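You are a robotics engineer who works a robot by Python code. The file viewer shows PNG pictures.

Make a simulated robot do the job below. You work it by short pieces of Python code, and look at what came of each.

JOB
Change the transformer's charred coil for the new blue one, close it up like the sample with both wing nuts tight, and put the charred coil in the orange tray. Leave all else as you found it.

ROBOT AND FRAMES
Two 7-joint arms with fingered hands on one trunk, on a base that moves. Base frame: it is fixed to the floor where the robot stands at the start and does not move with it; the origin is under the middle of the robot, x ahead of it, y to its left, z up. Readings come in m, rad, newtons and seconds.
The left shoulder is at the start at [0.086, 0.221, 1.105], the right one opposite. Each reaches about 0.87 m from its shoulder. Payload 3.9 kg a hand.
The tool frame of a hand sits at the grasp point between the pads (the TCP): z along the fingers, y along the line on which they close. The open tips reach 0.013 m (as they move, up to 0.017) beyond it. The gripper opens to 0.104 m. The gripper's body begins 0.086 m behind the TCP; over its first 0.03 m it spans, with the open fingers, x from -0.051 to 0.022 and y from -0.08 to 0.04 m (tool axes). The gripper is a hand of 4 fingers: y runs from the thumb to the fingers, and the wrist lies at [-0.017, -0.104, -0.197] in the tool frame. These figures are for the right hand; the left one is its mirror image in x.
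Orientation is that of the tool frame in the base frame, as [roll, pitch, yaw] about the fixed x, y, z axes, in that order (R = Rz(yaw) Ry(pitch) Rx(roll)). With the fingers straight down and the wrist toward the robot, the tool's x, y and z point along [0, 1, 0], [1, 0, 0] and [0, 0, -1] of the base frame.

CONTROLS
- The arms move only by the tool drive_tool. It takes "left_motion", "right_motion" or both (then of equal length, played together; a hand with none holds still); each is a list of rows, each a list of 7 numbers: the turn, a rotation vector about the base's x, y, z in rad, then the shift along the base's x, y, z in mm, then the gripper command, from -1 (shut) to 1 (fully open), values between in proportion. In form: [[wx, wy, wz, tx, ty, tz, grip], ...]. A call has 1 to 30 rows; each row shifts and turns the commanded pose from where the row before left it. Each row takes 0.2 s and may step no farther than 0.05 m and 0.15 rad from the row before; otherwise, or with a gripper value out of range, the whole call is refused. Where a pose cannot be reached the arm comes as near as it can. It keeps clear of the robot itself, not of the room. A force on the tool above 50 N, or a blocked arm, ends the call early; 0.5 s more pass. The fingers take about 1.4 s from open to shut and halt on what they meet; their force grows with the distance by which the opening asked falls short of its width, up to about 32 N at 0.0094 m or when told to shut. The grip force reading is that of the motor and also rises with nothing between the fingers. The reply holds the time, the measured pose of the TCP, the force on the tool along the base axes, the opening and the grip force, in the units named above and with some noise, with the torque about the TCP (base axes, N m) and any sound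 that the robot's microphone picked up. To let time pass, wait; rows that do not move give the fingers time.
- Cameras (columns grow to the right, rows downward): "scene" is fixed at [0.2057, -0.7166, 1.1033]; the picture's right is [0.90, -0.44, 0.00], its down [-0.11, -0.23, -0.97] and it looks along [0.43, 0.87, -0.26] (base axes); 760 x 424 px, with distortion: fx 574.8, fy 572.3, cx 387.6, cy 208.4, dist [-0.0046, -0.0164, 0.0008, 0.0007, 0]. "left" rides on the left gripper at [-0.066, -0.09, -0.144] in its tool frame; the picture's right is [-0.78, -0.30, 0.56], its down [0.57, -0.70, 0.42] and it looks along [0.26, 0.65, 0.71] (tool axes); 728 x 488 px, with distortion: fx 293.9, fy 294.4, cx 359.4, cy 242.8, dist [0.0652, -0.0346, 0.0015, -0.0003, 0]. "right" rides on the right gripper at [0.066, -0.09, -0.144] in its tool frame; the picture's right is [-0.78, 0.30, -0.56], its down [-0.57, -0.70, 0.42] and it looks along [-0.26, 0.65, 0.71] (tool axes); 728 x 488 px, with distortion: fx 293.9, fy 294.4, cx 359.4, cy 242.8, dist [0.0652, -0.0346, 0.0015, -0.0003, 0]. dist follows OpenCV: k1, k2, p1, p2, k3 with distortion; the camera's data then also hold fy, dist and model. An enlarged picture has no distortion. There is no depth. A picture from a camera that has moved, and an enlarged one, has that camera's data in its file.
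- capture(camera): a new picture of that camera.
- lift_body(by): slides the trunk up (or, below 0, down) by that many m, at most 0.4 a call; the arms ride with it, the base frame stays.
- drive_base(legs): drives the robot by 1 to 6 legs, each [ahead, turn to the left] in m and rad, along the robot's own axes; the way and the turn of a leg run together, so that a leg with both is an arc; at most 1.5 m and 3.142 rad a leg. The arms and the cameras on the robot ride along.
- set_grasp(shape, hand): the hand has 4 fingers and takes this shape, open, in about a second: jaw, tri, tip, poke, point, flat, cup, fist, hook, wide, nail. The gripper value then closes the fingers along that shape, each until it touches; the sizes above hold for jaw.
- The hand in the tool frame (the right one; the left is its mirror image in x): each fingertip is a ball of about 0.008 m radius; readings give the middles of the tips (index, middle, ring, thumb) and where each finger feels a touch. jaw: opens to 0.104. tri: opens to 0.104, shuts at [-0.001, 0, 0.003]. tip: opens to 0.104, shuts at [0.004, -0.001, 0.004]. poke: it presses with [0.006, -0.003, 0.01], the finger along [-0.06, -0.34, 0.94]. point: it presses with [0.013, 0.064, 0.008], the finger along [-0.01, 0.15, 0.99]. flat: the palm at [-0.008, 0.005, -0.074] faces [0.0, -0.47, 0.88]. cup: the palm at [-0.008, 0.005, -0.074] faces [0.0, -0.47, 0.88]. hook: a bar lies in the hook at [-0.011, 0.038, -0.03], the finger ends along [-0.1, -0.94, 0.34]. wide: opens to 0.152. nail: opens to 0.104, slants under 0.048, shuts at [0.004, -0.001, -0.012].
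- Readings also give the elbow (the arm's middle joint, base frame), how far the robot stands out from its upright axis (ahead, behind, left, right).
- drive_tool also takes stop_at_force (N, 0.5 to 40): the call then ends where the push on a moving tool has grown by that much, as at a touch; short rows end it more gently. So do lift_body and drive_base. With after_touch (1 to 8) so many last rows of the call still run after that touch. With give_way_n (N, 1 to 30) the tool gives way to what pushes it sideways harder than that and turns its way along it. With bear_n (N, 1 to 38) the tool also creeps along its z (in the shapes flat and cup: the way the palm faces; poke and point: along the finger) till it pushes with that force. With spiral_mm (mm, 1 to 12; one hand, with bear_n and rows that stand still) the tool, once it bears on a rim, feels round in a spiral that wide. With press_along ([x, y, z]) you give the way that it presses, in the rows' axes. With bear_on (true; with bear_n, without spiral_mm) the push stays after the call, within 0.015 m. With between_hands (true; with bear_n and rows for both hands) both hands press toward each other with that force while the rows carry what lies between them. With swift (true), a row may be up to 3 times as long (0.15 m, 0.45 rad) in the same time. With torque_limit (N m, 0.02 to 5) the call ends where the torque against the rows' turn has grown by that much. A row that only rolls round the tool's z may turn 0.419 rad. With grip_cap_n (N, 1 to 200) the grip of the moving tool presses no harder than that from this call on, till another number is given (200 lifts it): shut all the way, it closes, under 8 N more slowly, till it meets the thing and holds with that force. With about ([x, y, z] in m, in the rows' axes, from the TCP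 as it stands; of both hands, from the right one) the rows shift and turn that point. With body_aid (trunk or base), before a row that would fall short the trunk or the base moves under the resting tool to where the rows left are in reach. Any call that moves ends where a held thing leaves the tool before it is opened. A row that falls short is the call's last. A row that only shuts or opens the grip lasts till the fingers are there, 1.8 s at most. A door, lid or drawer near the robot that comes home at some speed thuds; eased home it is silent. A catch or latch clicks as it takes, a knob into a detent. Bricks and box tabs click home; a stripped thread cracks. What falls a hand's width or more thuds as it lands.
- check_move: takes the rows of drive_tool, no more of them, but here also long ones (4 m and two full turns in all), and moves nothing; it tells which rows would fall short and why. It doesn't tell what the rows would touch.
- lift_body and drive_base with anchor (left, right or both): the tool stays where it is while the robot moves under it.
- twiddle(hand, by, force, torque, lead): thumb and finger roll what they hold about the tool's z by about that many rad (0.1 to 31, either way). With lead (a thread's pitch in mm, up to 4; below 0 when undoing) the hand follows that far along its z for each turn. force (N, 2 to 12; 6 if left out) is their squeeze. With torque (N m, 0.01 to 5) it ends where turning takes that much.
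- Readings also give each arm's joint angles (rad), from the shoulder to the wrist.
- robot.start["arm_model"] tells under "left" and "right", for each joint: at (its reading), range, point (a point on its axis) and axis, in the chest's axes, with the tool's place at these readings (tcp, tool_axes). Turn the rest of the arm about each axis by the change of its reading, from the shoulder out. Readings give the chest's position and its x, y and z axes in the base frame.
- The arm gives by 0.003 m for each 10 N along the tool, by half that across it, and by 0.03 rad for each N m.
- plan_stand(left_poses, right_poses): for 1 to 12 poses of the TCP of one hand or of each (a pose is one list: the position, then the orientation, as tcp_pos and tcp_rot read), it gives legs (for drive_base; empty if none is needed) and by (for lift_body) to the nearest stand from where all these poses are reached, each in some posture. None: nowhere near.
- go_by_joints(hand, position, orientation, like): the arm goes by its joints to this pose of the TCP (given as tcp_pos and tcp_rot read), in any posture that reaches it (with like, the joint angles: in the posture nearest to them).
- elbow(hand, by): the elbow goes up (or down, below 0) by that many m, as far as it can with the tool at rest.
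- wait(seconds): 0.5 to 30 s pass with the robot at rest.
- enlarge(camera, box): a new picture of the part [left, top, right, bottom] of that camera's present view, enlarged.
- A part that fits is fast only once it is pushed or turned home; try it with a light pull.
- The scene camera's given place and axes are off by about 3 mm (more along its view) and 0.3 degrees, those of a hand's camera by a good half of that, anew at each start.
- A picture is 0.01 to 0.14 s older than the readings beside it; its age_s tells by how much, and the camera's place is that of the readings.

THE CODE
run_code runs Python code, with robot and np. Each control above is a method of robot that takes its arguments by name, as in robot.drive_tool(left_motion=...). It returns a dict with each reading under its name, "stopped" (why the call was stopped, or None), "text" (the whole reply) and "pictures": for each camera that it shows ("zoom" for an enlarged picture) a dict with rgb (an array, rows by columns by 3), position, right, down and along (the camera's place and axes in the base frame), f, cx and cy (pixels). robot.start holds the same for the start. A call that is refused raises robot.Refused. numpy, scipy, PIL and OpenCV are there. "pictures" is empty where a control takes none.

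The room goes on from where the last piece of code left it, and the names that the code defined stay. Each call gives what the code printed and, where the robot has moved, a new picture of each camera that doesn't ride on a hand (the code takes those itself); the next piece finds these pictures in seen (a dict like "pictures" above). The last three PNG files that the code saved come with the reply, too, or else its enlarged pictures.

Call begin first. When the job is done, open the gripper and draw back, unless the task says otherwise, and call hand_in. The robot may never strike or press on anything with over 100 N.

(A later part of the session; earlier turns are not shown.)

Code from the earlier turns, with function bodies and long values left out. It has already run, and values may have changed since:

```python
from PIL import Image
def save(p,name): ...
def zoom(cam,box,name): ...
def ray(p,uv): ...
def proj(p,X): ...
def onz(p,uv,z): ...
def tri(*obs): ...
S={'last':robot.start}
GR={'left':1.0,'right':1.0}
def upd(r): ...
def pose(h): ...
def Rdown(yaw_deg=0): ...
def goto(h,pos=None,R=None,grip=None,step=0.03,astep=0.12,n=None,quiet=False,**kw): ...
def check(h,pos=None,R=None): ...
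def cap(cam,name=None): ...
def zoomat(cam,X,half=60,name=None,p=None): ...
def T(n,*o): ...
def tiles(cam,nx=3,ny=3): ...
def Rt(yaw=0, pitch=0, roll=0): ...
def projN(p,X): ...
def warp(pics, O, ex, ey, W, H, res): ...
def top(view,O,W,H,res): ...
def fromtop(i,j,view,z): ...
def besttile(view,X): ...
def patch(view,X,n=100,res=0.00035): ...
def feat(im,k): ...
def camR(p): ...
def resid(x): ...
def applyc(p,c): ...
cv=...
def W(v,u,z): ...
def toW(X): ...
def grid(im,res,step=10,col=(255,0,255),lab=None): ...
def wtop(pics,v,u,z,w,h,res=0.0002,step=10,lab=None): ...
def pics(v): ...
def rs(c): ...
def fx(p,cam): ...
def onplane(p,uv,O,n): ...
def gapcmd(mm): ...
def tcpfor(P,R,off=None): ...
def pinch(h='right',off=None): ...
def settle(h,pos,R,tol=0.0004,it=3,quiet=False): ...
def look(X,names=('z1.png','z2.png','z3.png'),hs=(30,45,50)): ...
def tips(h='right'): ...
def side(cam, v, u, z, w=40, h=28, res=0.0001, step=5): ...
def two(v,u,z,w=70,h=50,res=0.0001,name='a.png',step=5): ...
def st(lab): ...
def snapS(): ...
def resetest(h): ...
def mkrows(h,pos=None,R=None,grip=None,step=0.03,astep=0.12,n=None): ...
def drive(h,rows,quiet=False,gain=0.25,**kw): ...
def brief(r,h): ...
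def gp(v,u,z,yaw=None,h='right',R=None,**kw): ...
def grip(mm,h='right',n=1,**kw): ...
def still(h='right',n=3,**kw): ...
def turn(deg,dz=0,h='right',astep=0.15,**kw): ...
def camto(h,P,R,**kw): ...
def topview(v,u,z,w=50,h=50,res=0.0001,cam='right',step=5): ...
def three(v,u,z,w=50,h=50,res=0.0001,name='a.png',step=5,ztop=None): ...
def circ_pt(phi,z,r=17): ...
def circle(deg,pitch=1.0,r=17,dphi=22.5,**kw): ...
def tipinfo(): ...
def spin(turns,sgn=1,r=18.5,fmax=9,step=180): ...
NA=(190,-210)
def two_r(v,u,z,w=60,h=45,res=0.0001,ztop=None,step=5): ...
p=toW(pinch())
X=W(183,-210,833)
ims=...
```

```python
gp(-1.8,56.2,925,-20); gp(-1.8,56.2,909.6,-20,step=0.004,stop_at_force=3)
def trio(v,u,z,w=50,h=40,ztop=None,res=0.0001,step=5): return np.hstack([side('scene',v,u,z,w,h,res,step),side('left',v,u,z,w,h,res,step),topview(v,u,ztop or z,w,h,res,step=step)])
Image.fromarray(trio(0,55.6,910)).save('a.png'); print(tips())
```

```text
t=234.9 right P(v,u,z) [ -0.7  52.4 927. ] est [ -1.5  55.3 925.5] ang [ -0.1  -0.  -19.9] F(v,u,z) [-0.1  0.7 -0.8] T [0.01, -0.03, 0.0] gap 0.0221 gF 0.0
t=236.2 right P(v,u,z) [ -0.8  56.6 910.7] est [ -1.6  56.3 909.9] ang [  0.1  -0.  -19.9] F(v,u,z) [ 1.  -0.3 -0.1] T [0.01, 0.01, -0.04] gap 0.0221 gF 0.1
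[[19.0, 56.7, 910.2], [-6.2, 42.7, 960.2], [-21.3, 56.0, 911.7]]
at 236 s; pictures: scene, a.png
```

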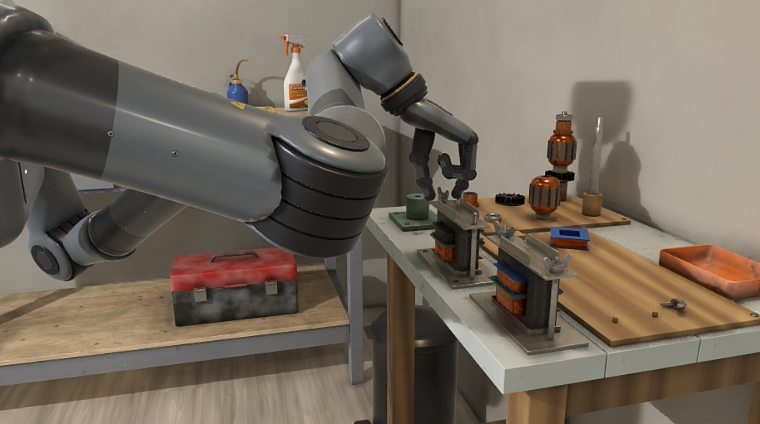

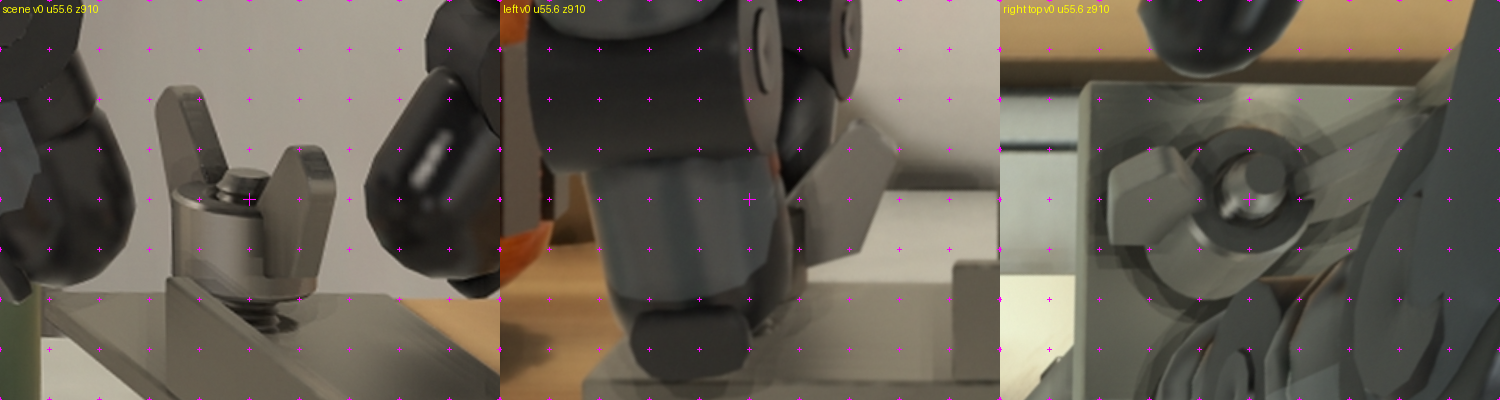

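```python
gp(-1.6,56.2,908.6,-20)
r=grip(None,grip_cap_n=5); still(n=3); print(tips(),S['last'].get('right_touch'))
ims=[trio(0,55.6,910)]
r=drive('right',[[0,0,0,0,0,1.5,-1]]*2,stop_at_force=4,gain=0); print(tips(),S['last'].get('right_touch'))
ims.append(trio(0,55.6,913))
Image.fromarray(np.vstack(ims)).save('a.png')
```

```text
t=236.8 right P(v,u,z) [ -1.2  58.1 908.1] est [ -1.5  56.7 908.5] ang [  0.1  -0.  -19.9] F(v,u,z) [0.3 0.2 0. ] T [0.03, 0.03, -0.01] gap 0.0221 gF 0.1
t=238.1 right P(v,u,z) [ -1.3  58.3 908. ] est [ -1.5  56.7 908.5] ang [ -0.   -0.1 -19.9] F(v,u,z) [-0.   0.7  0.8] T [0.03, -0.02, 0.0] gap 0.0092 gF 2.6
t=238.9 right P(v,u,z) [ -1.3  58.3 908.1] est [ -1.5  56.7 908.5] ang [  0.   -0.  -20.1] F(v,u,z) [-0.5  1.3  0.6] T [0.01, -0.03, 0.02] gap 0.0087 gF 2.7
[[10.9, 60.2, 907.5], [-6.8, 43.8, 963.5], [-14.4, 56.0, 908.8]] [[0.0067, 0.0061, 0.004], None, None, [-0.0003, -0.0065, 0.0024]]
t=239.7 right P(v,u,z) [ -1.3  57.3 910.8] est [ -1.5  56.7 911.5] ang [  0.   -0.  -20.1] F(v,u,z) [0.2 0.  0.1] T [-0.04, 0.01, -0.01] gap 0.0087 gF 3.2
[[10.9, 59.2, 910.2], [-6.8, 42.8, 966.2], [-14.4, 55.0, 911.5]] [[0.0068, 0.0056, 0.0037], None, None, [0.0001, -0.0057, 0.0032]]
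at 240 s; pictures: scene, a.png
```

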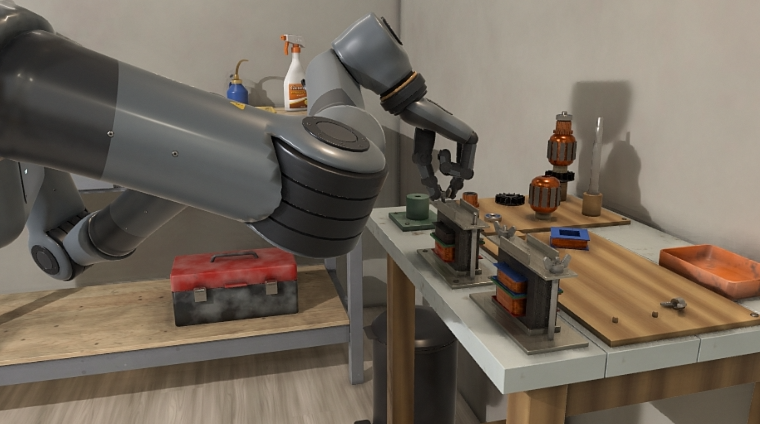

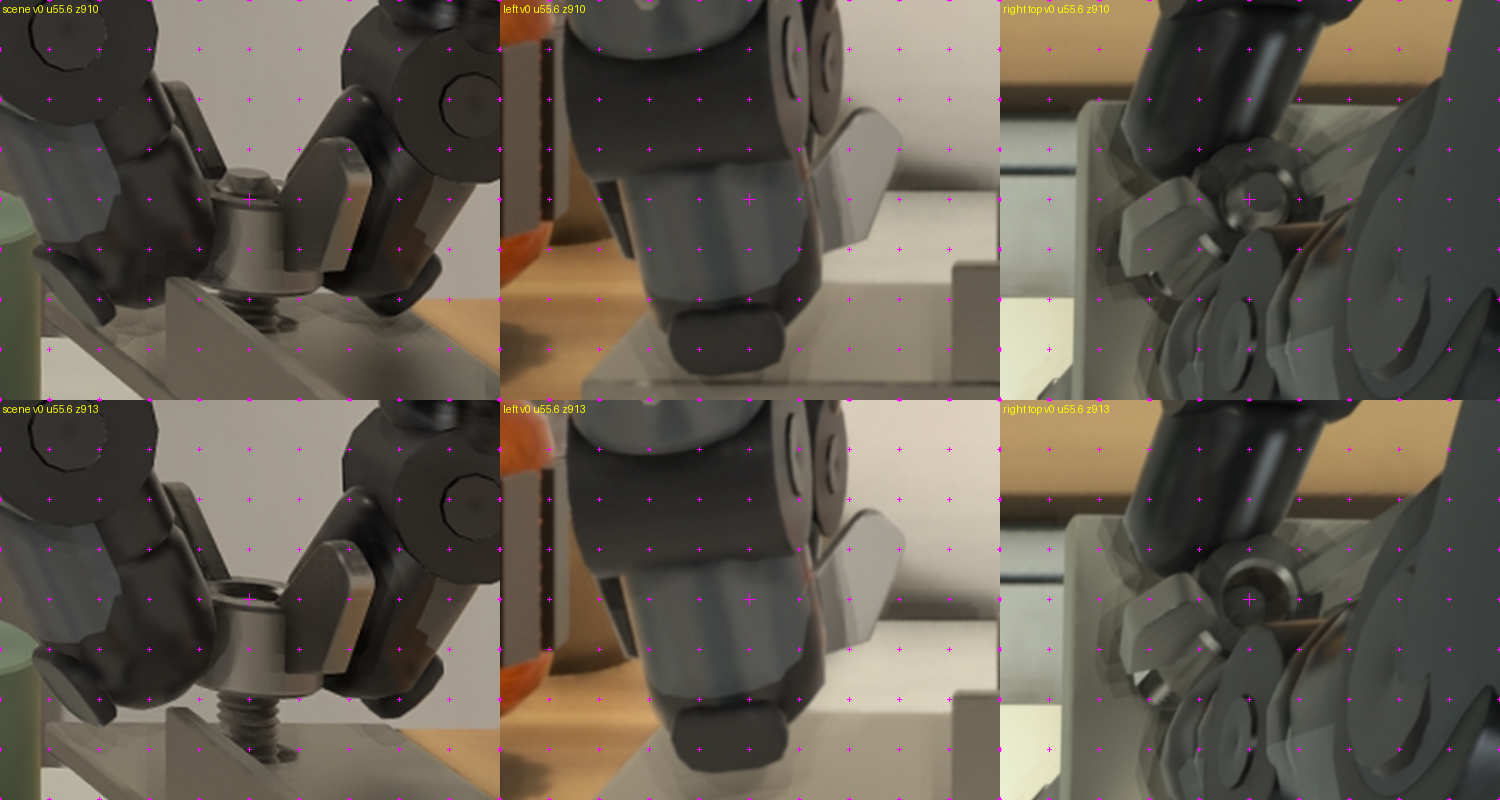

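```python
r=drive('right',[[0,0,0,0,0,2,-1]]*7,stop_at_force=4,gain=0)
gp(-1.5,56.7,950,-20,step=0.01)
gp(107.7,45,950,-15,step=0.02); gp(107.7,45,880,-15,step=0.02); gp(107.7,45,860,-15,step=0.008)
print(tips(),S['last'].get('right_touch'))
Image.fromarray(two_r(109.6,44.6,855,ztop=846)).save('a.png')
```

```text
t=241.4 right P(v,u,z) [ -2.3  55.5 925.2] est [ -1.5  56.7 925.5] ang [  0.   -0.  -20.1] F(v,u,z) [ 0.2 -0.3 -0.5] T [0.02, 0.01, 0.03] gap 0.0087 gF 2.9
t=242.4 right P(v,u,z) [ -2.6  55.6 950. ] est [ -1.8  56.4 950. ] ang [  0.   -0.  -20.1] F(v,u,z) [-0.2  0.3  0. ] T [-0.04, 0.01, 0.0] gap 0.0087 gF 3.3
t=244.1 right P(v,u,z) [107.6  45.6 949.6] est [107.7  45.1 949.9] ang [ -0.2  -0.1 -15. ] F(v,u,z) [0.  0.5 0.1] T [-0.01, -0.02, 0.04] gap 0.0099 gF 2.9
t=245.4 right P(v,u,z) [109.1  45.6 879.9] est [108.1  45.1 880. ] ang [ -0.1  -0.2 -15.1] F(v,u,z) [-0.3 -0.4  0. ] T [0.01, 0.01, 0.01] gap 0.0099 gF 2.7
t=246.3 right P(v,u,z) [108.8  45.3 860.4] est [108.   45.1 860.1] ang [ -0.1  -0.2 -15.1] F(v,u,z) [ 0.1  0.4 -0.6] T [0.02, 0.05, 0.01] gap 0.0098 gF 2.8
[[120.6, 48.8, 859.8], [104.3, 30.3, 916.0], [96.5, 42.1, 861.1]] [[0.0058, 0.0063, 0.0046], None, None, [0.0001, -0.0062, 0.0029]]
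at 246 s; pictures: scene, a.png
```

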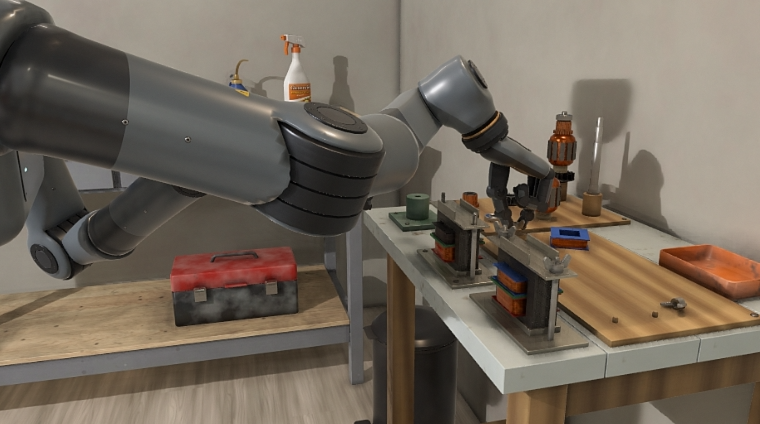

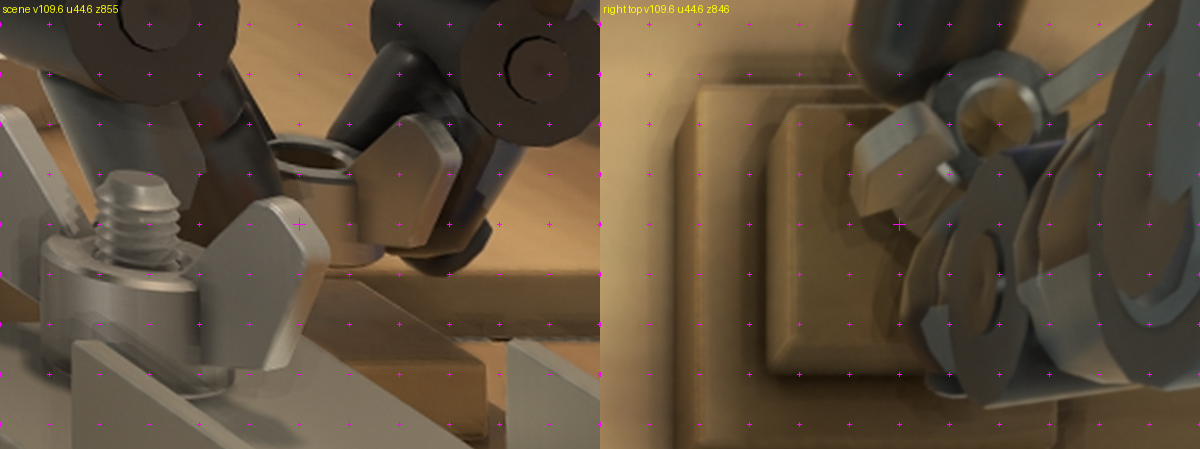

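```python
r=gp(107.2,45,852,-15,step=0.002,stop_at_force=1.5); still(n=3)
print(tips(),S['last'].get('right_touch'),S['last']['right_mean force'])
Image.fromarray(two_r(109.6,44.6,855,ztop=846)).save('a.png')
```

```text
t=247.9 right P(v,u,z) [107.2  44.7 854.9] est [107.2  44.7 854.9] ang [  0.1   0.3 -14.9] F(v,u,z) [-0.2  0.2  0.2] T [-0.02, 0.01, 0.0] gap 0.0074 gF 3.6 STOP=stopped in row 5 (right hand): the force on the tool changed by as much as was asked; the commanded pose now lies on the row's line, as far along as the tool got
t=248.8 right P(v,u,z) [107.3  44.8 855. ] est [107.2  44.7 854.9] ang [  0.1   0.3 -14.9] F(v,u,z) [-0.5  0.3  0.5] T [0.0, 0.02, -0.01] gap 0.0083 gF 4.4
[[119.1, 48.3, 854.4], [104.3, 29.8, 912.5], [95.8, 41.0, 856.1]] [[0.007, 0.0053, 0.0036], None, None, [0.0006, -0.0056, 0.0032]] [-0.23, 0.13, -0.24]
at 249 s; pictures: scene, a.png
```

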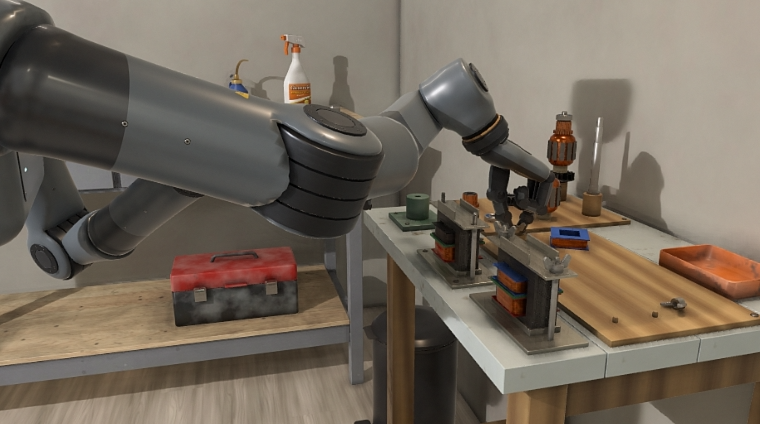

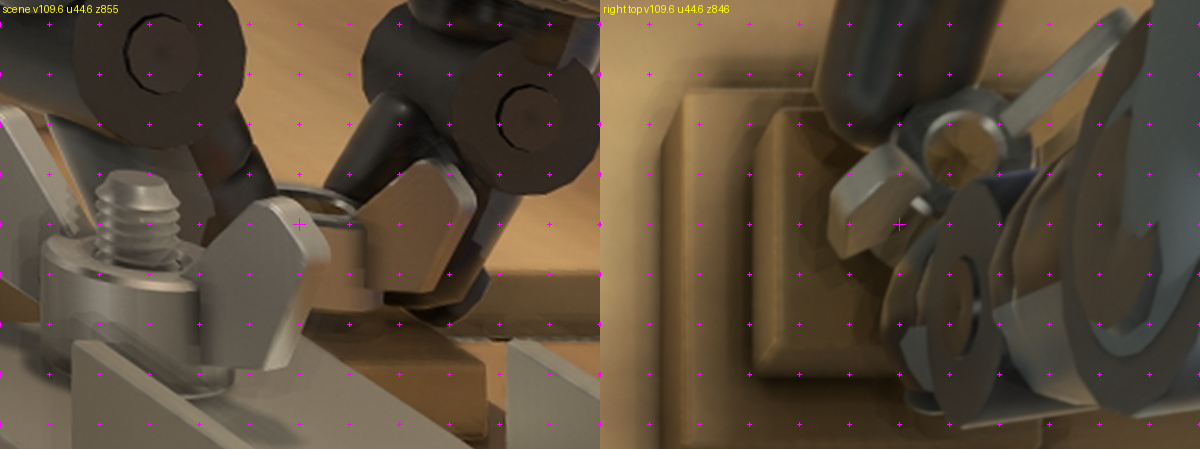

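```python
r=drive('right',[[0,0,0,0,0,-1.25,-1]]*2,stop_at_force=3,gain=0); still(n=3)
print(tips(),S['last'].get('right_touch'),S['last']['right_mean force'])
Image.fromarray(two_r(109.6,44.6,855,ztop=846)).save('a.png')
```

```text
t=250.0 right P(v,u,z) [107.8  43.1 854.7] est [107.8  43.1 854.7] ang [  0.1   0.1 -14.9] F(v,u,z) [-0.1  0.2  0.9] T [0.03, -0.03, -0.02] gap 0.0058 gF 5.3 STOP=stopped in row 2 (right hand): the force on the tool changed by as much as was asked; the commanded pose now lies on the row's line, as far along as the tool got
t=250.7 right P(v,u,z) [107.8  43.1 854.7] est [107.8  43.1 854.7] ang [  0.1   0.1 -14.9] F(v,u,z) [ 1.2 -0.3  0.9] T [-0.01, -0.05, -0.02] gap 0.0058 gF 4.9
[[119.5, 46.6, 854.1], [103.9, 28.9, 913.6], [95.3, 39.1, 855.0]] [[0.007, 0.007, 0.0062], None, None, [0.0006, -0.0058, 0.0027]] [0.27, -0.29, 1.03]
at 251 s; pictures: scene, a.png
```

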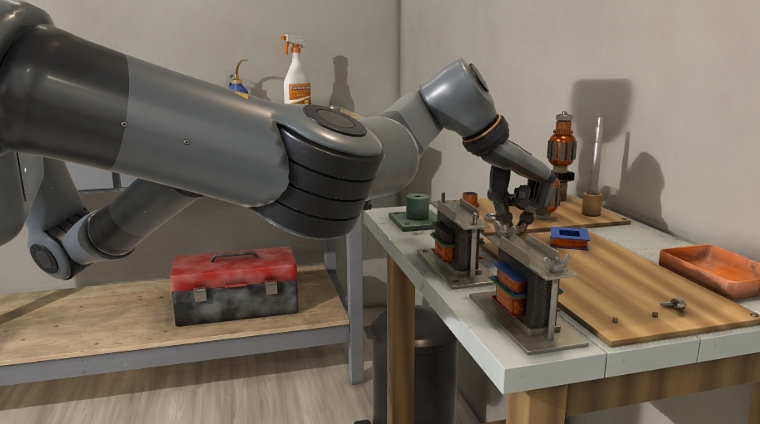

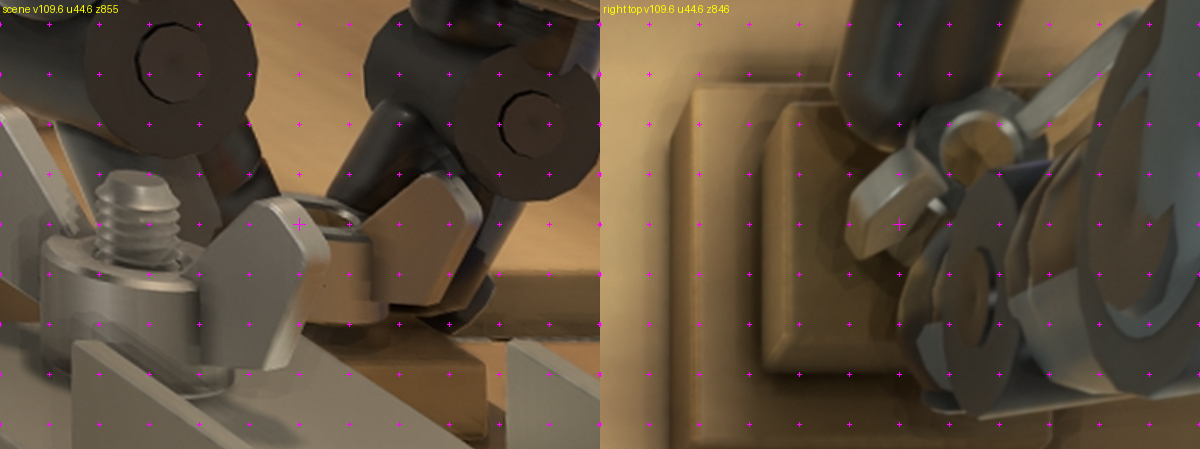

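```python
drive('right',[[0,0,0,0,0,0,gapcmd(m)] for m in (10,13,16,20,24)])
ims=[two_r(109.6,44.6,855,ztop=855)]
p=toW(pinch()); gp(p[0],p[1],885,-15,step=0.008)
ims.append(two_r(109.6,44.6,855,ztop=855))
Image.fromarray(np.vstack(ims)).save('a.png')
```

```text
t=253.1 right P(v,u,z) [107.7  43.2 854.4] est [107.8  43.1 854.7] ang [  0.1   0.3 -14.9] F(v,u,z) [0.7 0.2 0.7] T [-0.04, 0.03, -0.03] gap 0.0219 gF 0.0
t=254.5 right P(v,u,z) [107.5  45.4 884.6] est [107.7  43.7 884.9] ang [  0.1   0.3 -14.9] F(v,u,z) [-0.8 -0.2 -1. ] T [-0.04, -0.04, -0.01] gap 0.0219 gF 0.0
at 255 s; pictures: scene, a.png
```

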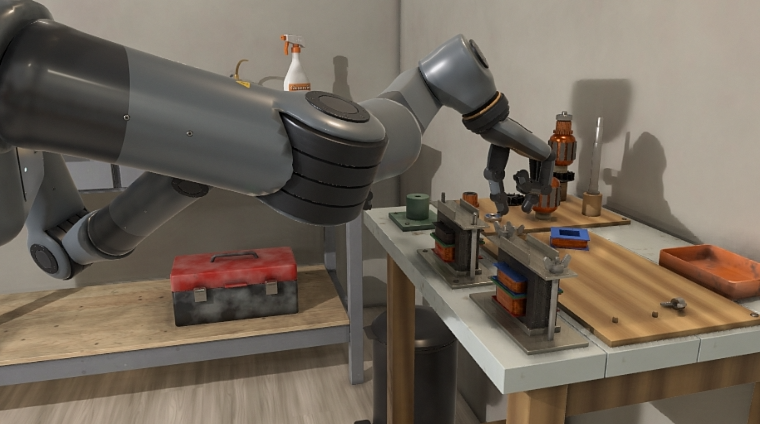

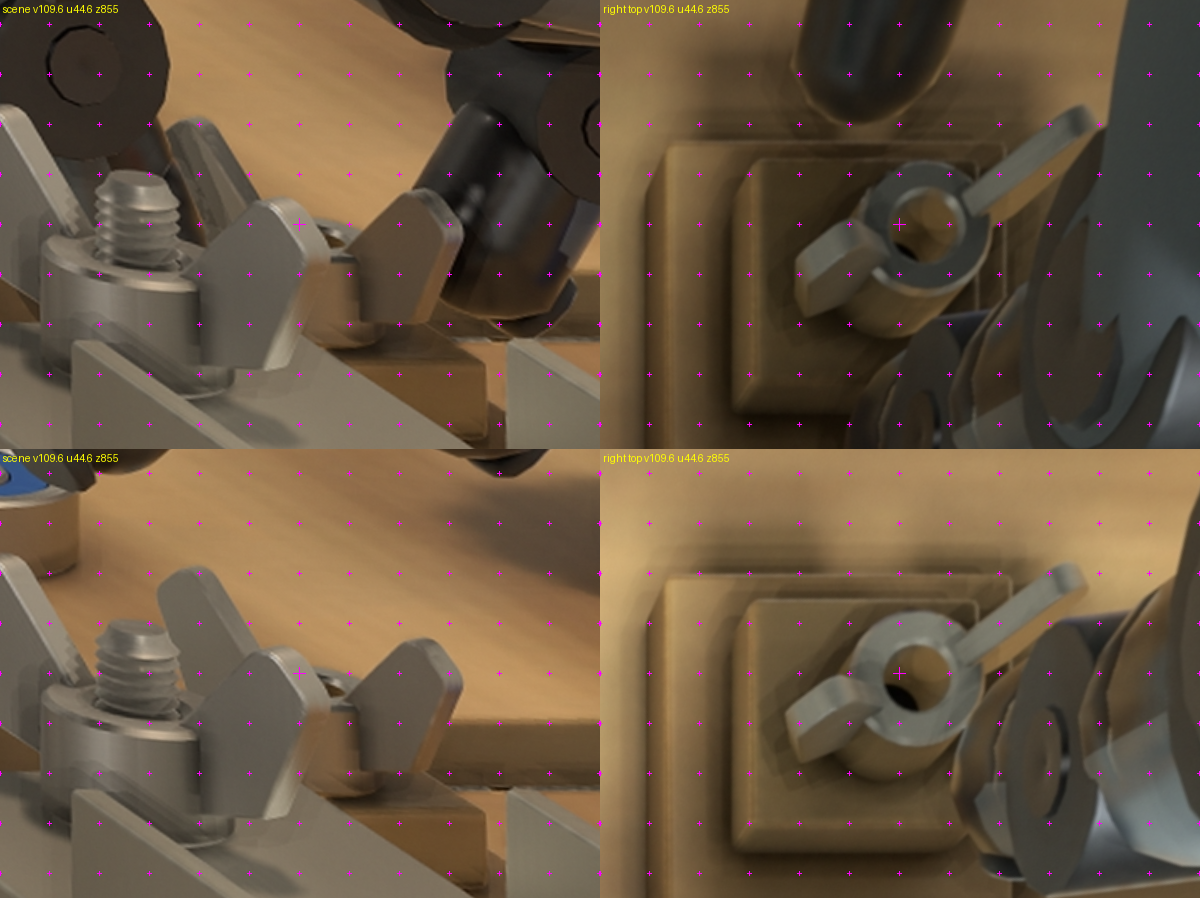

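```python
NB=(109.3,43.0)
gp(107,44,975,-11); gp(-2,0,975,-11)
r=upd(robot.set_grasp(shape='tri',hand='right')); GR['right']=1.0
OFF=np.array([-0.001,0.0,0.0037])
grip(48)
gp(-2,0,940,-11); gp(-2,0,920,-11); gp(-2,0,904,-11,step=0.004,stop_at_force=3); print(tips())
Image.fromarray(trio(0,0,900,100,70,res=0.0002,ztop=908)).save('a.png')
```

```text
t=255.7 right P(v,u,z) [105.5  44.7 976.3] est [106.6  44.2 975.3] ang [  0.   -0.1 -11. ] F(v,u,z) [ 0.4 -0.3 -0.1] T [0.0, 0.0, -0.01] gap 0.0219 gF 0.1
t=257.1 right P(v,u,z) [ -3.2   1.3 972.1] est [ -2.3   0.3 974.3] ang [ -0.   -0.3 -11.1] F(v,u,z) [0.1 0.2 0.5] T [-0.06, 0.02, -0.04] gap 0.0219 gF 0.0
t=259.6 right P(v,u,z) [ -2.8  -4.4 973.3] est [ -1.3  -4.7 974.1] ang [  0.   -0.1 -11.1] F(v,u,z) [ 0.1  0.1 -0.2] T [0.0, 0.03, 0.02] gap 0.0495 gF 0.1
t=260.5 right P(v,u,z) [ -3.3   0.6 938. ] est [ -2.3   0.2 939.5] ang [  0.   -0.1 -11.1] F(v,u,z) [-0.4  0.   0.6] T [0.05, 0.0, -0.02] gap 0.0499 gF 0.0
t=261.3 right P(v,u,z) [ -1.4   0.4 920. ] est [ -1.9   0.1 920. ] ang [  0.   -0.1 -11.1] F(v,u,z) [-0.1 -0.3  0.4] T [0.0, -0.01, 0.0] gap 0.0499 gF 0.1
t=262.7 right P(v,u,z) [ -1.    1.4 904.4] est [ -1.8   0.3 904.1] ang [  0.   -0.1 -11. ] F(v,u,z) [-0.6  0.5  0.9] T [-0.01, 0.01, 0.01] gap 0.0499 gF 0.0
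[[32.1, 12.0, 904.3], [32.1, -9.0, 903.8], [-34.4, 2.0, 905.6]]
at 263 s; pictures: scene, a.png
```

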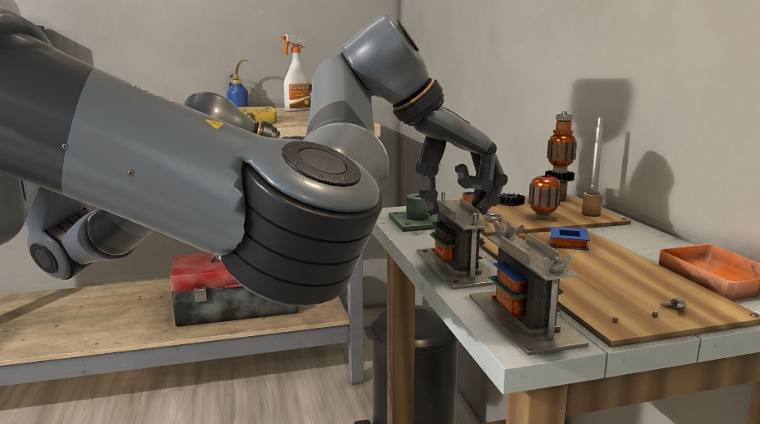

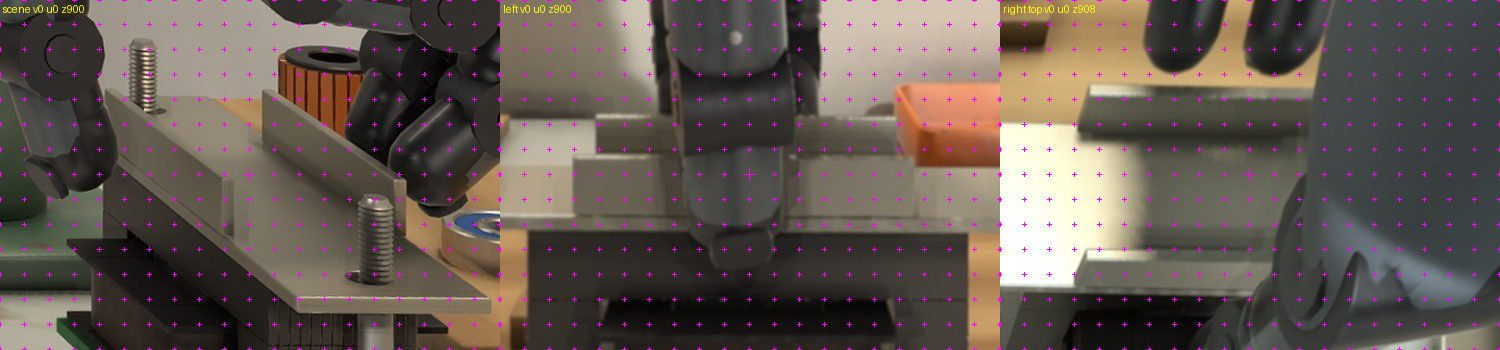

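```python
r=grip(None,grip_cap_n=12); still(n=3); print(tips(),S['last'].get('right_touch'))
r=drive('right',[[0,0,0,0,0,2,-1]]*3,stop_at_force=6,gain=0)
ims=[trio(0,0,905,150,70,res=0.0003,ztop=903,step=10)]
if not r['stopped']:
    r=drive('right',[[0,0,0,0,0,3,-1]]*7,stop_at_force=6,gain=0); still(n=3); print(S['last']['right_mean force'])
    ims.append(trio(0,0,915,150,70,res=0.0003,ztop=924,step=10))
Image.fromarray(np.vstack(ims)).save('a.png')
```

```text
t=264.0 right P(v,u,z) [ -0.9   1.3 904.2] est [ -1.8   0.3 904.1] ang [  0.   -0.1 -11. ] F(v,u,z) [ 0.4 -0.2 -0.9] T [0.0, -0.03, 0.0] gap 0.0305 gF 12.1
t=264.8 right P(v,u,z) [ -1.    1.2 904.2] est [ -1.8   0.3 904.1] ang [  0.   -0.1 -11.1] F(v,u,z) [0.1 0.5 0.9] T [0.0, -0.01, -0.01] gap 0.0304 gF 12.3
[[21.1, 11.6, 904.3], [21.4, -9.1, 904.1], [-25.0, 2.1, 905.0]] [[0.0091, 0.017, 0.0037], [-0.0107, 0.0162, 0.0039], None, [-0.0006, -0.0186, 0.0036]]
t=265.9 right P(v,u,z) [ -1.    0.  909.8] est [ -1.8   0.3 910.1] ang [  0.   -0.1 -11. ] F(v,u,z) [-0.8  1.1 -1.3] T [0.01, 0.02, -0.02] gap 0.0304 gF 11.7
t=267.7 right P(v,u,z) [ -0.9   0.5 932.3] est [ -1.8   0.3 931.1] ang [  0.2   0.2 -11. ] F(v,u,z) [ 0.1 -0.5 -0.3] T [-0.02, 0.02, 0.01] gap 0.0309 gF 12.2
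t=268.4 right P(v,u,z) [ -0.8   0.4 932.2] est [ -1.8   0.3 931.1] ang [  0.2   0.3 -11. ] F(v,u,z) [-0.2 -0.  -0.8] T [-0.03, -0.01, 0.0] gap 0.0309 gF 12.2
[-0.31, -0.37, -0.8]
at 268 s; pictures: scene, a.png
```

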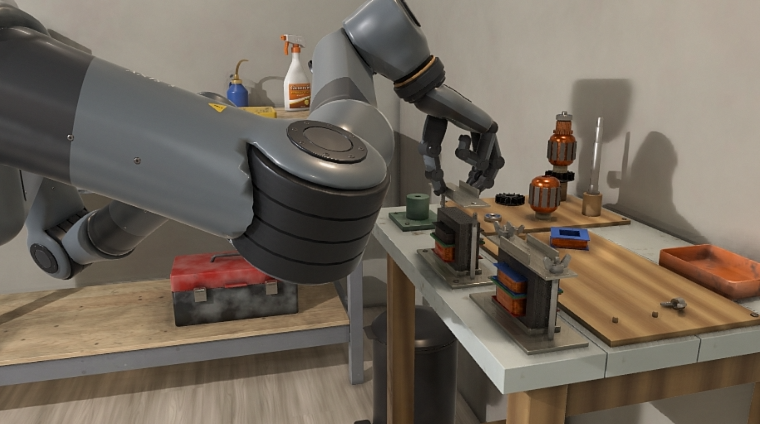

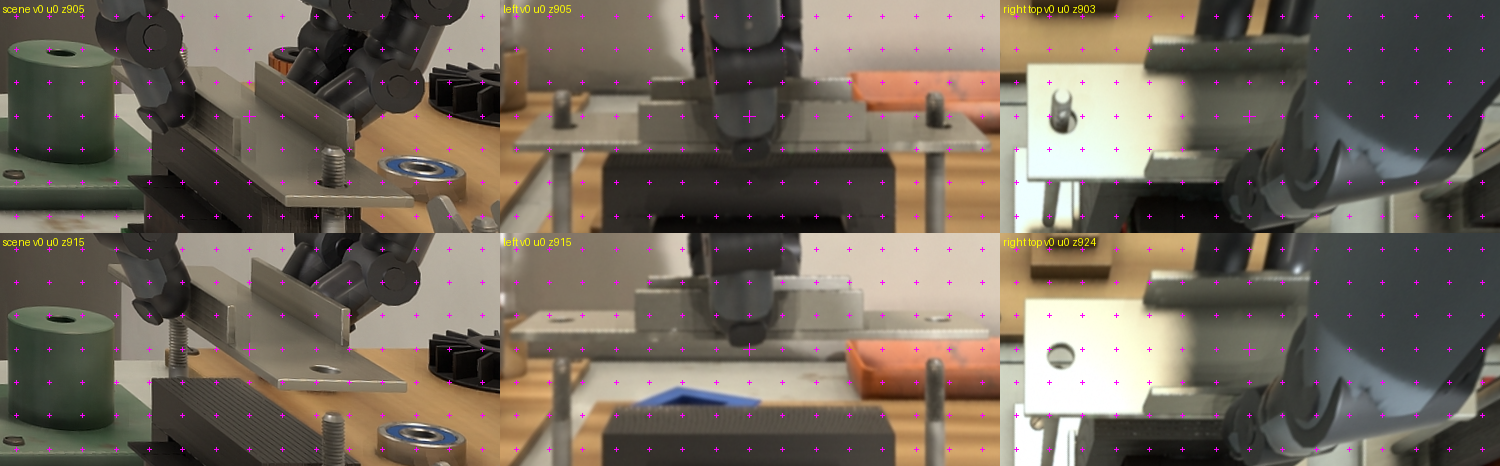

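```python
BAR=(115,-75)
gp(-2,0,955,-11,step=0.012); gp(*BAR,955,-11,step=0.02); gp(*BAR,870,-11,step=0.02); gp(*BAR,846,-11,step=0.008)
r=gp(*BAR,833,-11,step=0.002,stop_at_force=3); still(n=3); print(S['last']['right_mean force'])
Image.fromarray(two_r(BAR[0]+2,BAR[1],835,150,90,res=0.0002,ztop=830,step=10)).save('a.png')
```

```text
t=269.3 right P(v,u,z) [ -1.    1.3 956.6] est [ -1.8   0.3 955.4] ang [  0.2   0.2 -11. ] F(v,u,z) [ 0.1 -0.6 -0.8] T [0.01, -0.01, 0.0] gap 0.0309 gF 11.6
t=271.1 right P(v,u,z) [113.5 -74.4 955.6] est [114.6 -74.8 955.2] ang [  0.    0.2 -10.9] F(v,u,z) [-0.3 -0.6 -0.4] T [-0.01, -0.06, -0.01] gap 0.0309 gF 12.2
t=272.5 right P(v,u,z) [114.8 -75.5 870.3] est [114.9 -75.1 870.1] ang [  0.    0.1 -11. ] F(v,u,z) [ 0.6  0.4 -0.2] T [0.0, 0.01, -0.04] gap 0.0309 gF 12.0
t=273.6 right P(v,u,z) [113.2 -75.1 844.7] est [114.5 -75.  845.7] ang [  0.    0.1 -11. ] F(v,u,z) [ 0.4 -0.  -0.6] T [0.02, -0.01, 0.0] gap 0.0309 gF 12.0
t=275.6 right P(v,u,z) [115.  -75.3 835.9] est [115.  -75.3 835.9] ang [  0.    0.1 -11. ] F(v,u,z) [ 0.4 -0.3  0.4] T [-0.03, -0.02, -0.01] gap 0.0312 gF 12.2 STOP=stopped in row 7 (right hand): the force on the tool changed by as much as was asked; the commanded pose now lies on the row's line, as far along as the tool got
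t=276.3 right P(v,u,z) [115.  -75.3 835.8] est [115.  -75.3 835.9] ang [  0.    0.1 -11. ] F(v,u,z) [-0.4  0.2  1. ] T [0.02, -0.03, 0.03] gap 0.0312 gF 11.8
[0.5, 0.09, 0.67]
at 276 s; pictures: scene, a.png
```

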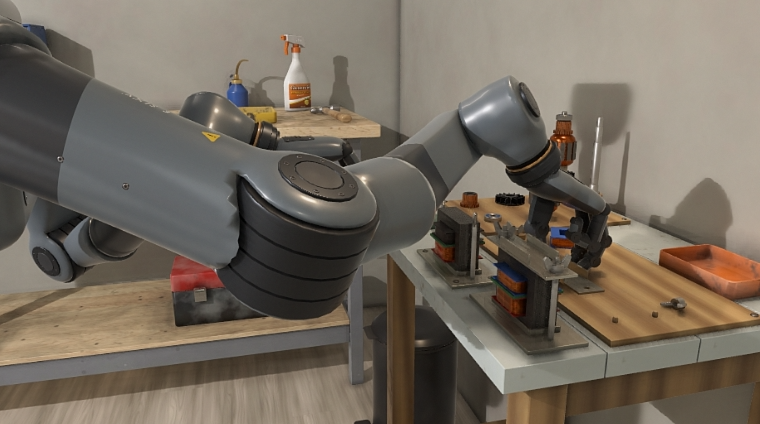

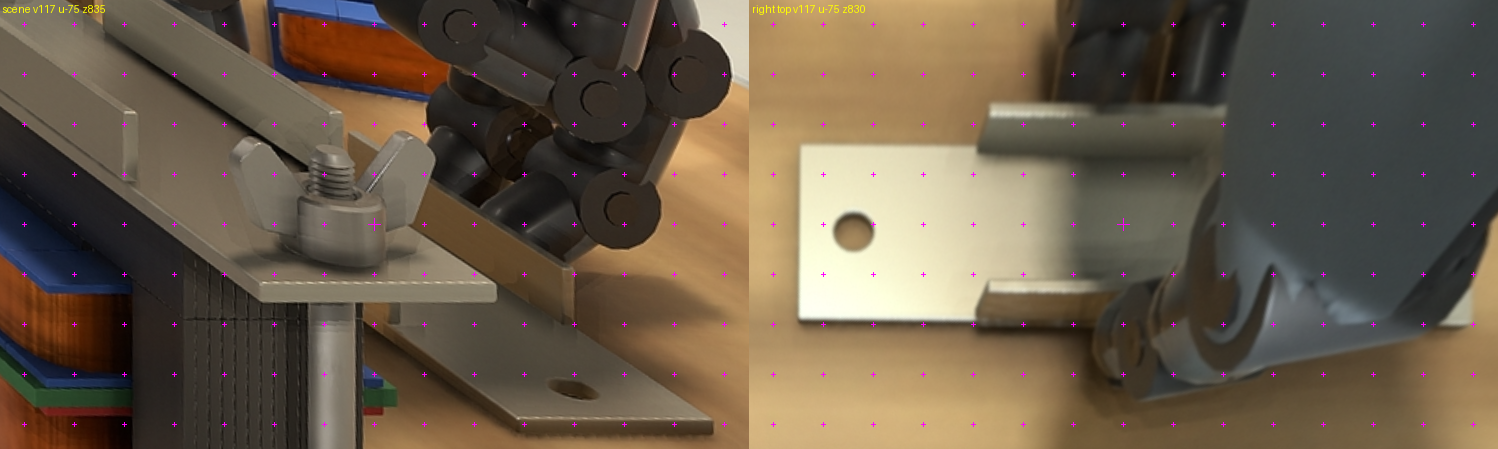

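```python
drive('right',[[0,0,0,0,0,0,gapcmd(m)] for m in (34,38,42,46)])
p=toW(pinch()); gp(p[0],p[1],880,-11,step=0.012)
ims=[topview(BAR[0]+2,BAR[1],830,150,70,0.0002,step=10)]
gp(BAR[0],BAR[1],965,-11); gp(-1.5,0,965,-11,grip=gapcmd(42)); 
ims.append(topview(0,0,894.4,150,70,0.0002,step=10)); Image.fromarray(np.hstack(ims)).save('b.png')
gp(-1.5,0,930,-11); gp(-1.5,0,908,-11); gp(-1.5,0,890.5,-11,step=0.004,stop_at_force=3); print(tips())
Image.fromarray(trio(0,0,890,100,70,res=0.0002,ztop=894.4)).save('a.png')
```

```text
t=278.4 right P(v,u,z) [114.9 -75.2 835.6] est [115.  -75.3 835.9] ang [  0.    0.1 -11. ] F(v,u,z) [-0.  -0.4  0. ] T [-0.02, 0.0, -0.01] gap 0.0484 gF 0.0
t=279.6 right P(v,u,z) [115.7 -74.6 878.4] est [115.1 -75.1 879.6] ang [  0.1   0.1 -11. ] F(v,u,z) [ 0.1  0.3 -0.3] T [0.03, -0.02, -0.01] gap 0.0484 gF 0.1
t=280.8 right P(v,u,z) [114.4 -74.5 967.7] est [114.8 -74.9 965.7] ang [  0.    0.2 -11. ] F(v,u,z) [ 0.2 -0.3  0.8] T [-0.02, -0.03, -0.01] gap 0.0484 gF 0.0
t=282.3 right P(v,u,z) [ -2.1  -2.7 967.7] est [ -1.6  -0.7 965.7] ang [  0.   -0.1 -10.9] F(v,u,z) [ 0.   0.4 -0.7] T [0.01, 0.0, 0.0] gap 0.0441 gF 0.0
t=283.1 right P(v,u,z) [  1.4  -1.3 930.6] est [ -0.8  -0.3 930.1] ang [  0.1   0.1 -11. ] F(v,u,z) [ 0.9 -0.2 -0.7] T [0.0, 0.03, 0.02] gap 0.0441 gF 0.1
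t=283.7 right P(v,u,z) [ -0.7  -0.7 908.3] est [ -1.3  -0.2 908.1] ang [  0.1  -0.  -11. ] F(v,u,z) [ 0.4 -0.2  0.5] T [-0.01, -0.01, -0.03] gap 0.0441 gF 0.1
t=285.1 right P(v,u,z) [ -2.8   0.3 889.9] est [ -1.8   0.1 890.3] ang [  0.1   0.1 -11. ] F(v,u,z) [-0.4 -0.4 -0.4] T [0.04, 0.0, 0.0] gap 0.0441 gF 0.1
[[26.6, 10.3, 889.3], [27.1, -10.0, 889.4], [-33.5, 1.7, 890.8]]
at 285 s; pictures: scene, b.png, a.png
```

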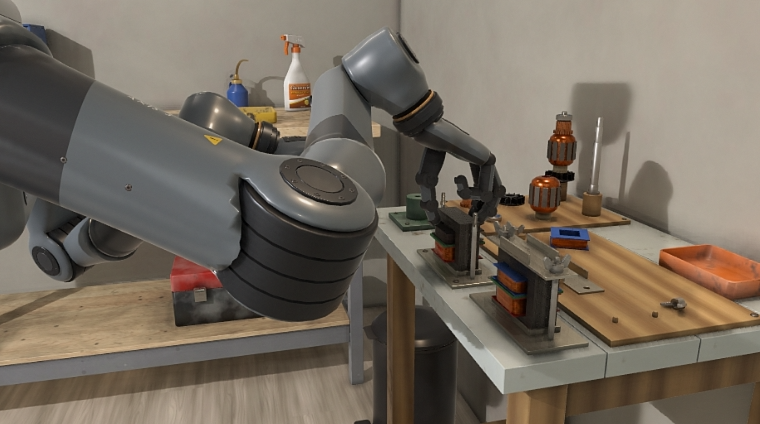

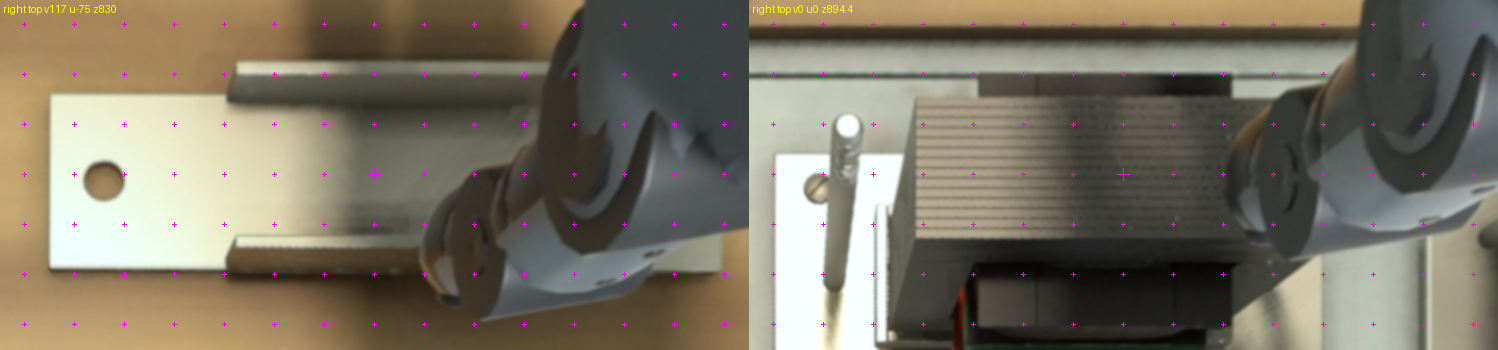

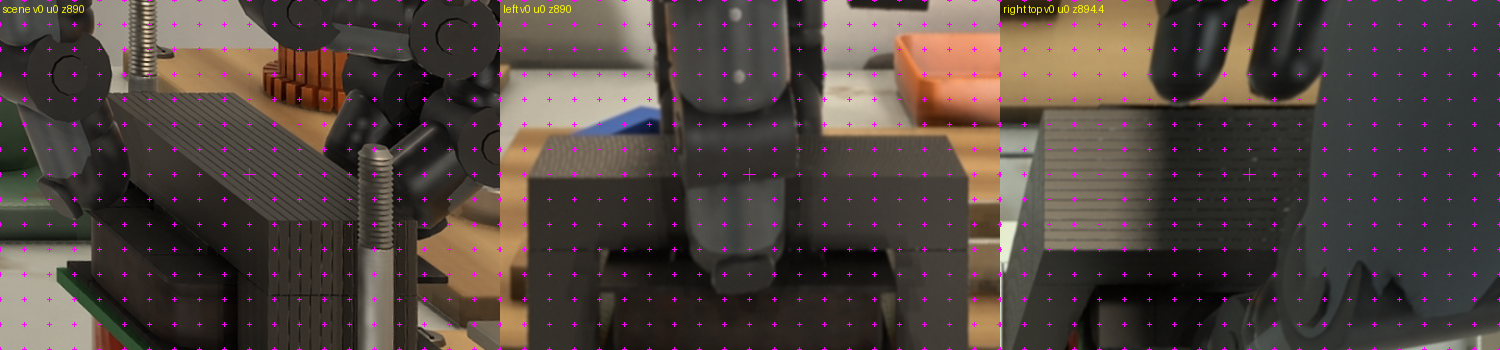

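```python
r=grip(None,grip_cap_n=16); still(n=3); print(tips(),S['last'].get('right_touch'))
r=drive('right',[[0,0,0,0,0,2,-1]]*3,stop_at_force=8,gain=0); still(n=3); print(S['last']['right_mean force'],S['last'].get('right_touch'))
Image.fromarray(trio(0,0,890,100,70,res=0.0002,ztop=900.4)).save('a.png')
```

```text
t=286.8 right P(v,u,z) [ -2.7   0.4 889.8] est [ -1.8   0.1 890.3] ang [  0.1  -0.  -11. ] F(v,u,z) [-0.1 -0.2 -0.7] T [-0.06, -0.04, 0.04] gap 0.025 gF 15.6
t=287.6 right P(v,u,z) [ -2.6   0.5 889.9] est [ -1.8   0.1 890.3] ang [  0.1  -0.  -10.9] F(v,u,z) [-0.6  0.8  0.1] T [-0.04, -0.01, 0.01] gap 0.0241 gF 15.6
[[16.5, 9.5, 889.9], [16.7, -9.9, 889.8], [-22.1, 1.6, 891.9]] [[0.0091, 0.0149, 0.0041], [-0.0114, 0.0144, 0.004], None, [-0.0003, -0.0135, 0.0015]]
t=288.7 right P(v,u,z) [ -2.5   1.5 895.4] est [ -1.8   0.1 896.3] ang [  0.1   0.1 -11. ] F(v,u,z) [ 0.9  0.7 -1.6] T [0.0, -0.02, 0.03] gap 0.0242 gF 15.7
t=289.4 right P(v,u,z) [ -2.2   1.5 895.3] est [ -1.8   0.1 896.3] ang [  0.1   0.1 -11. ] F(v,u,z) [-0.6  0.5 -2.8] T [0.01, -0.03, 0.02] gap 0.0242 gF 15.8
[-0.05, -0.31, -2.31] [[0.0095, 0.0144, 0.004], [-0.0112, 0.0142, 0.0044], None, [-0.0008, -0.0143, 0.0019]]
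at 289 s; pictures: scene, a.png
```

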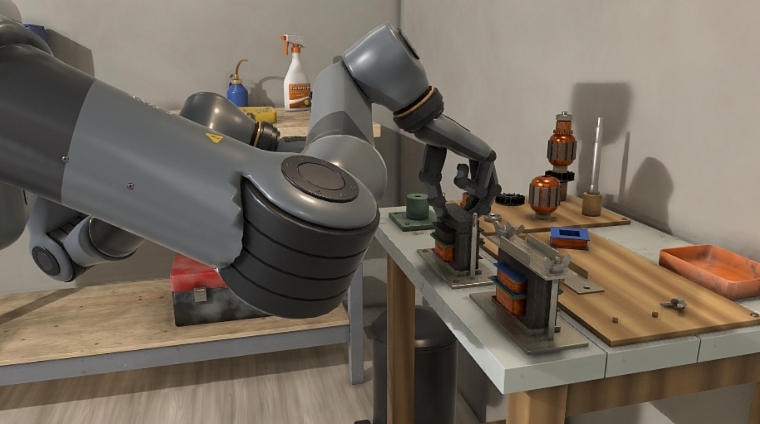

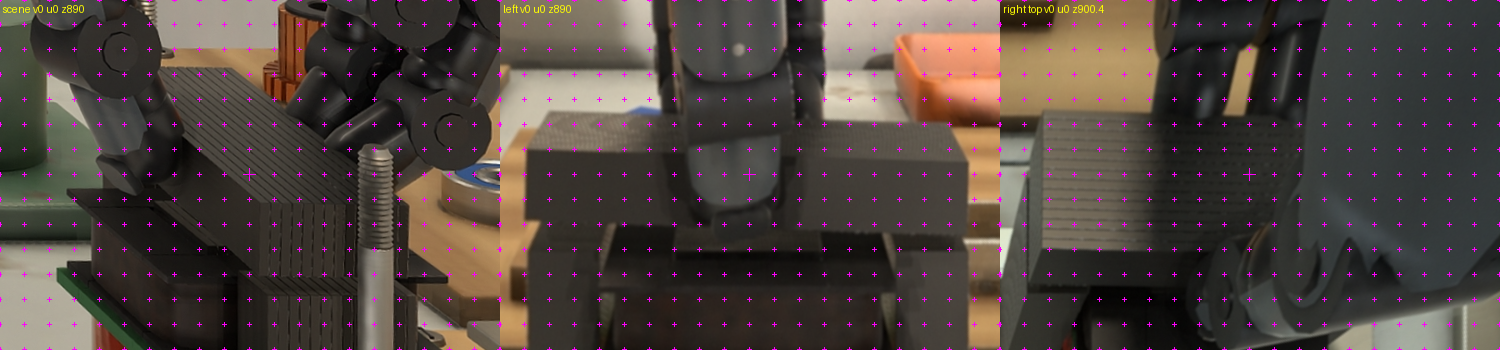

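```python
YK=(200,-95)
gp(-1.8,0,950,-11,step=0.01); gp(*YK,950,-11,step=0.02); gp(*YK,870,-11,step=0.02); gp(*YK,846,-11,step=0.008)
r=gp(*YK,833,-11,step=0.002,stop_at_force=4); still(n=3); print(S['last']['right_mean force'])
Image.fromarray(two_r(YK[0]+2,YK[1],835,150,90,res=0.0002,ztop=841,step=10)).save('a.png')
```

```text
t=291.0 right P(v,u,z) [ -2.4   2.5 950.7] est [ -1.9   0.6 950.2] ang [  0.1   0.1 -11. ] F(v,u,z) [ 0.   0.5 -3. ] T [0.0, 0.0, -0.01] gap 0.0242 gF 15.7
t=293.9 right P(v,u,z) [199.9 -94.8 946.7] est [200.  -94.9 949.2] ang [ -0.  -0. -11.] F(v,u,z) [-0.4  0.2 -2. ] T [0.01, 0.01, -0.04] gap 0.023 gF 15.9
t=295.1 right P(v,u,z) [201.6 -94.3 869. ] est [200.4 -94.8 869.8] ang [ -0.1  -0.1 -11. ] F(v,u,z) [ 0.9 -0.4 -3. ] T [-0.01, -0.01, -0.01] gap 0.023 gF 15.5
t=296.0 right P(v,u,z) [200.6 -95.3 846.1] est [200.2 -95.1 846. ] ang [  0.   -0.1 -11. ] F(v,u,z) [ 0.2 -0.3 -1.8] T [0.03, -0.01, 0.0] gap 0.023 gF 16.0
t=298.1 right P(v,u,z) [199.6 -94.6 839.7] est [199.6 -94.6 839.7] ang [  0.   -0.1 -11. ] F(v,u,z) [-0.8 -0.3 -0.8] T [0.01, 0.0, -0.03] gap 0.023 gF 16.7 STOP=stopped in row 7 (right hand): the force on the tool changed by as much as was asked; the commanded pose now lies on the row's line, as far along as the tool got
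t=298.7 right P(v,u,z) [199.6 -94.6 839.7] est [199.6 -94.6 839.7] ang [  0.   -0.1 -11. ] F(v,u,z) [-0.6 -0.3 -1.1] T [-0.01, 0.01, -0.02] gap 0.023 gF 15.9
[0.03, 0.37, -0.91]
at 299 s; pictures: scene, a.png
```

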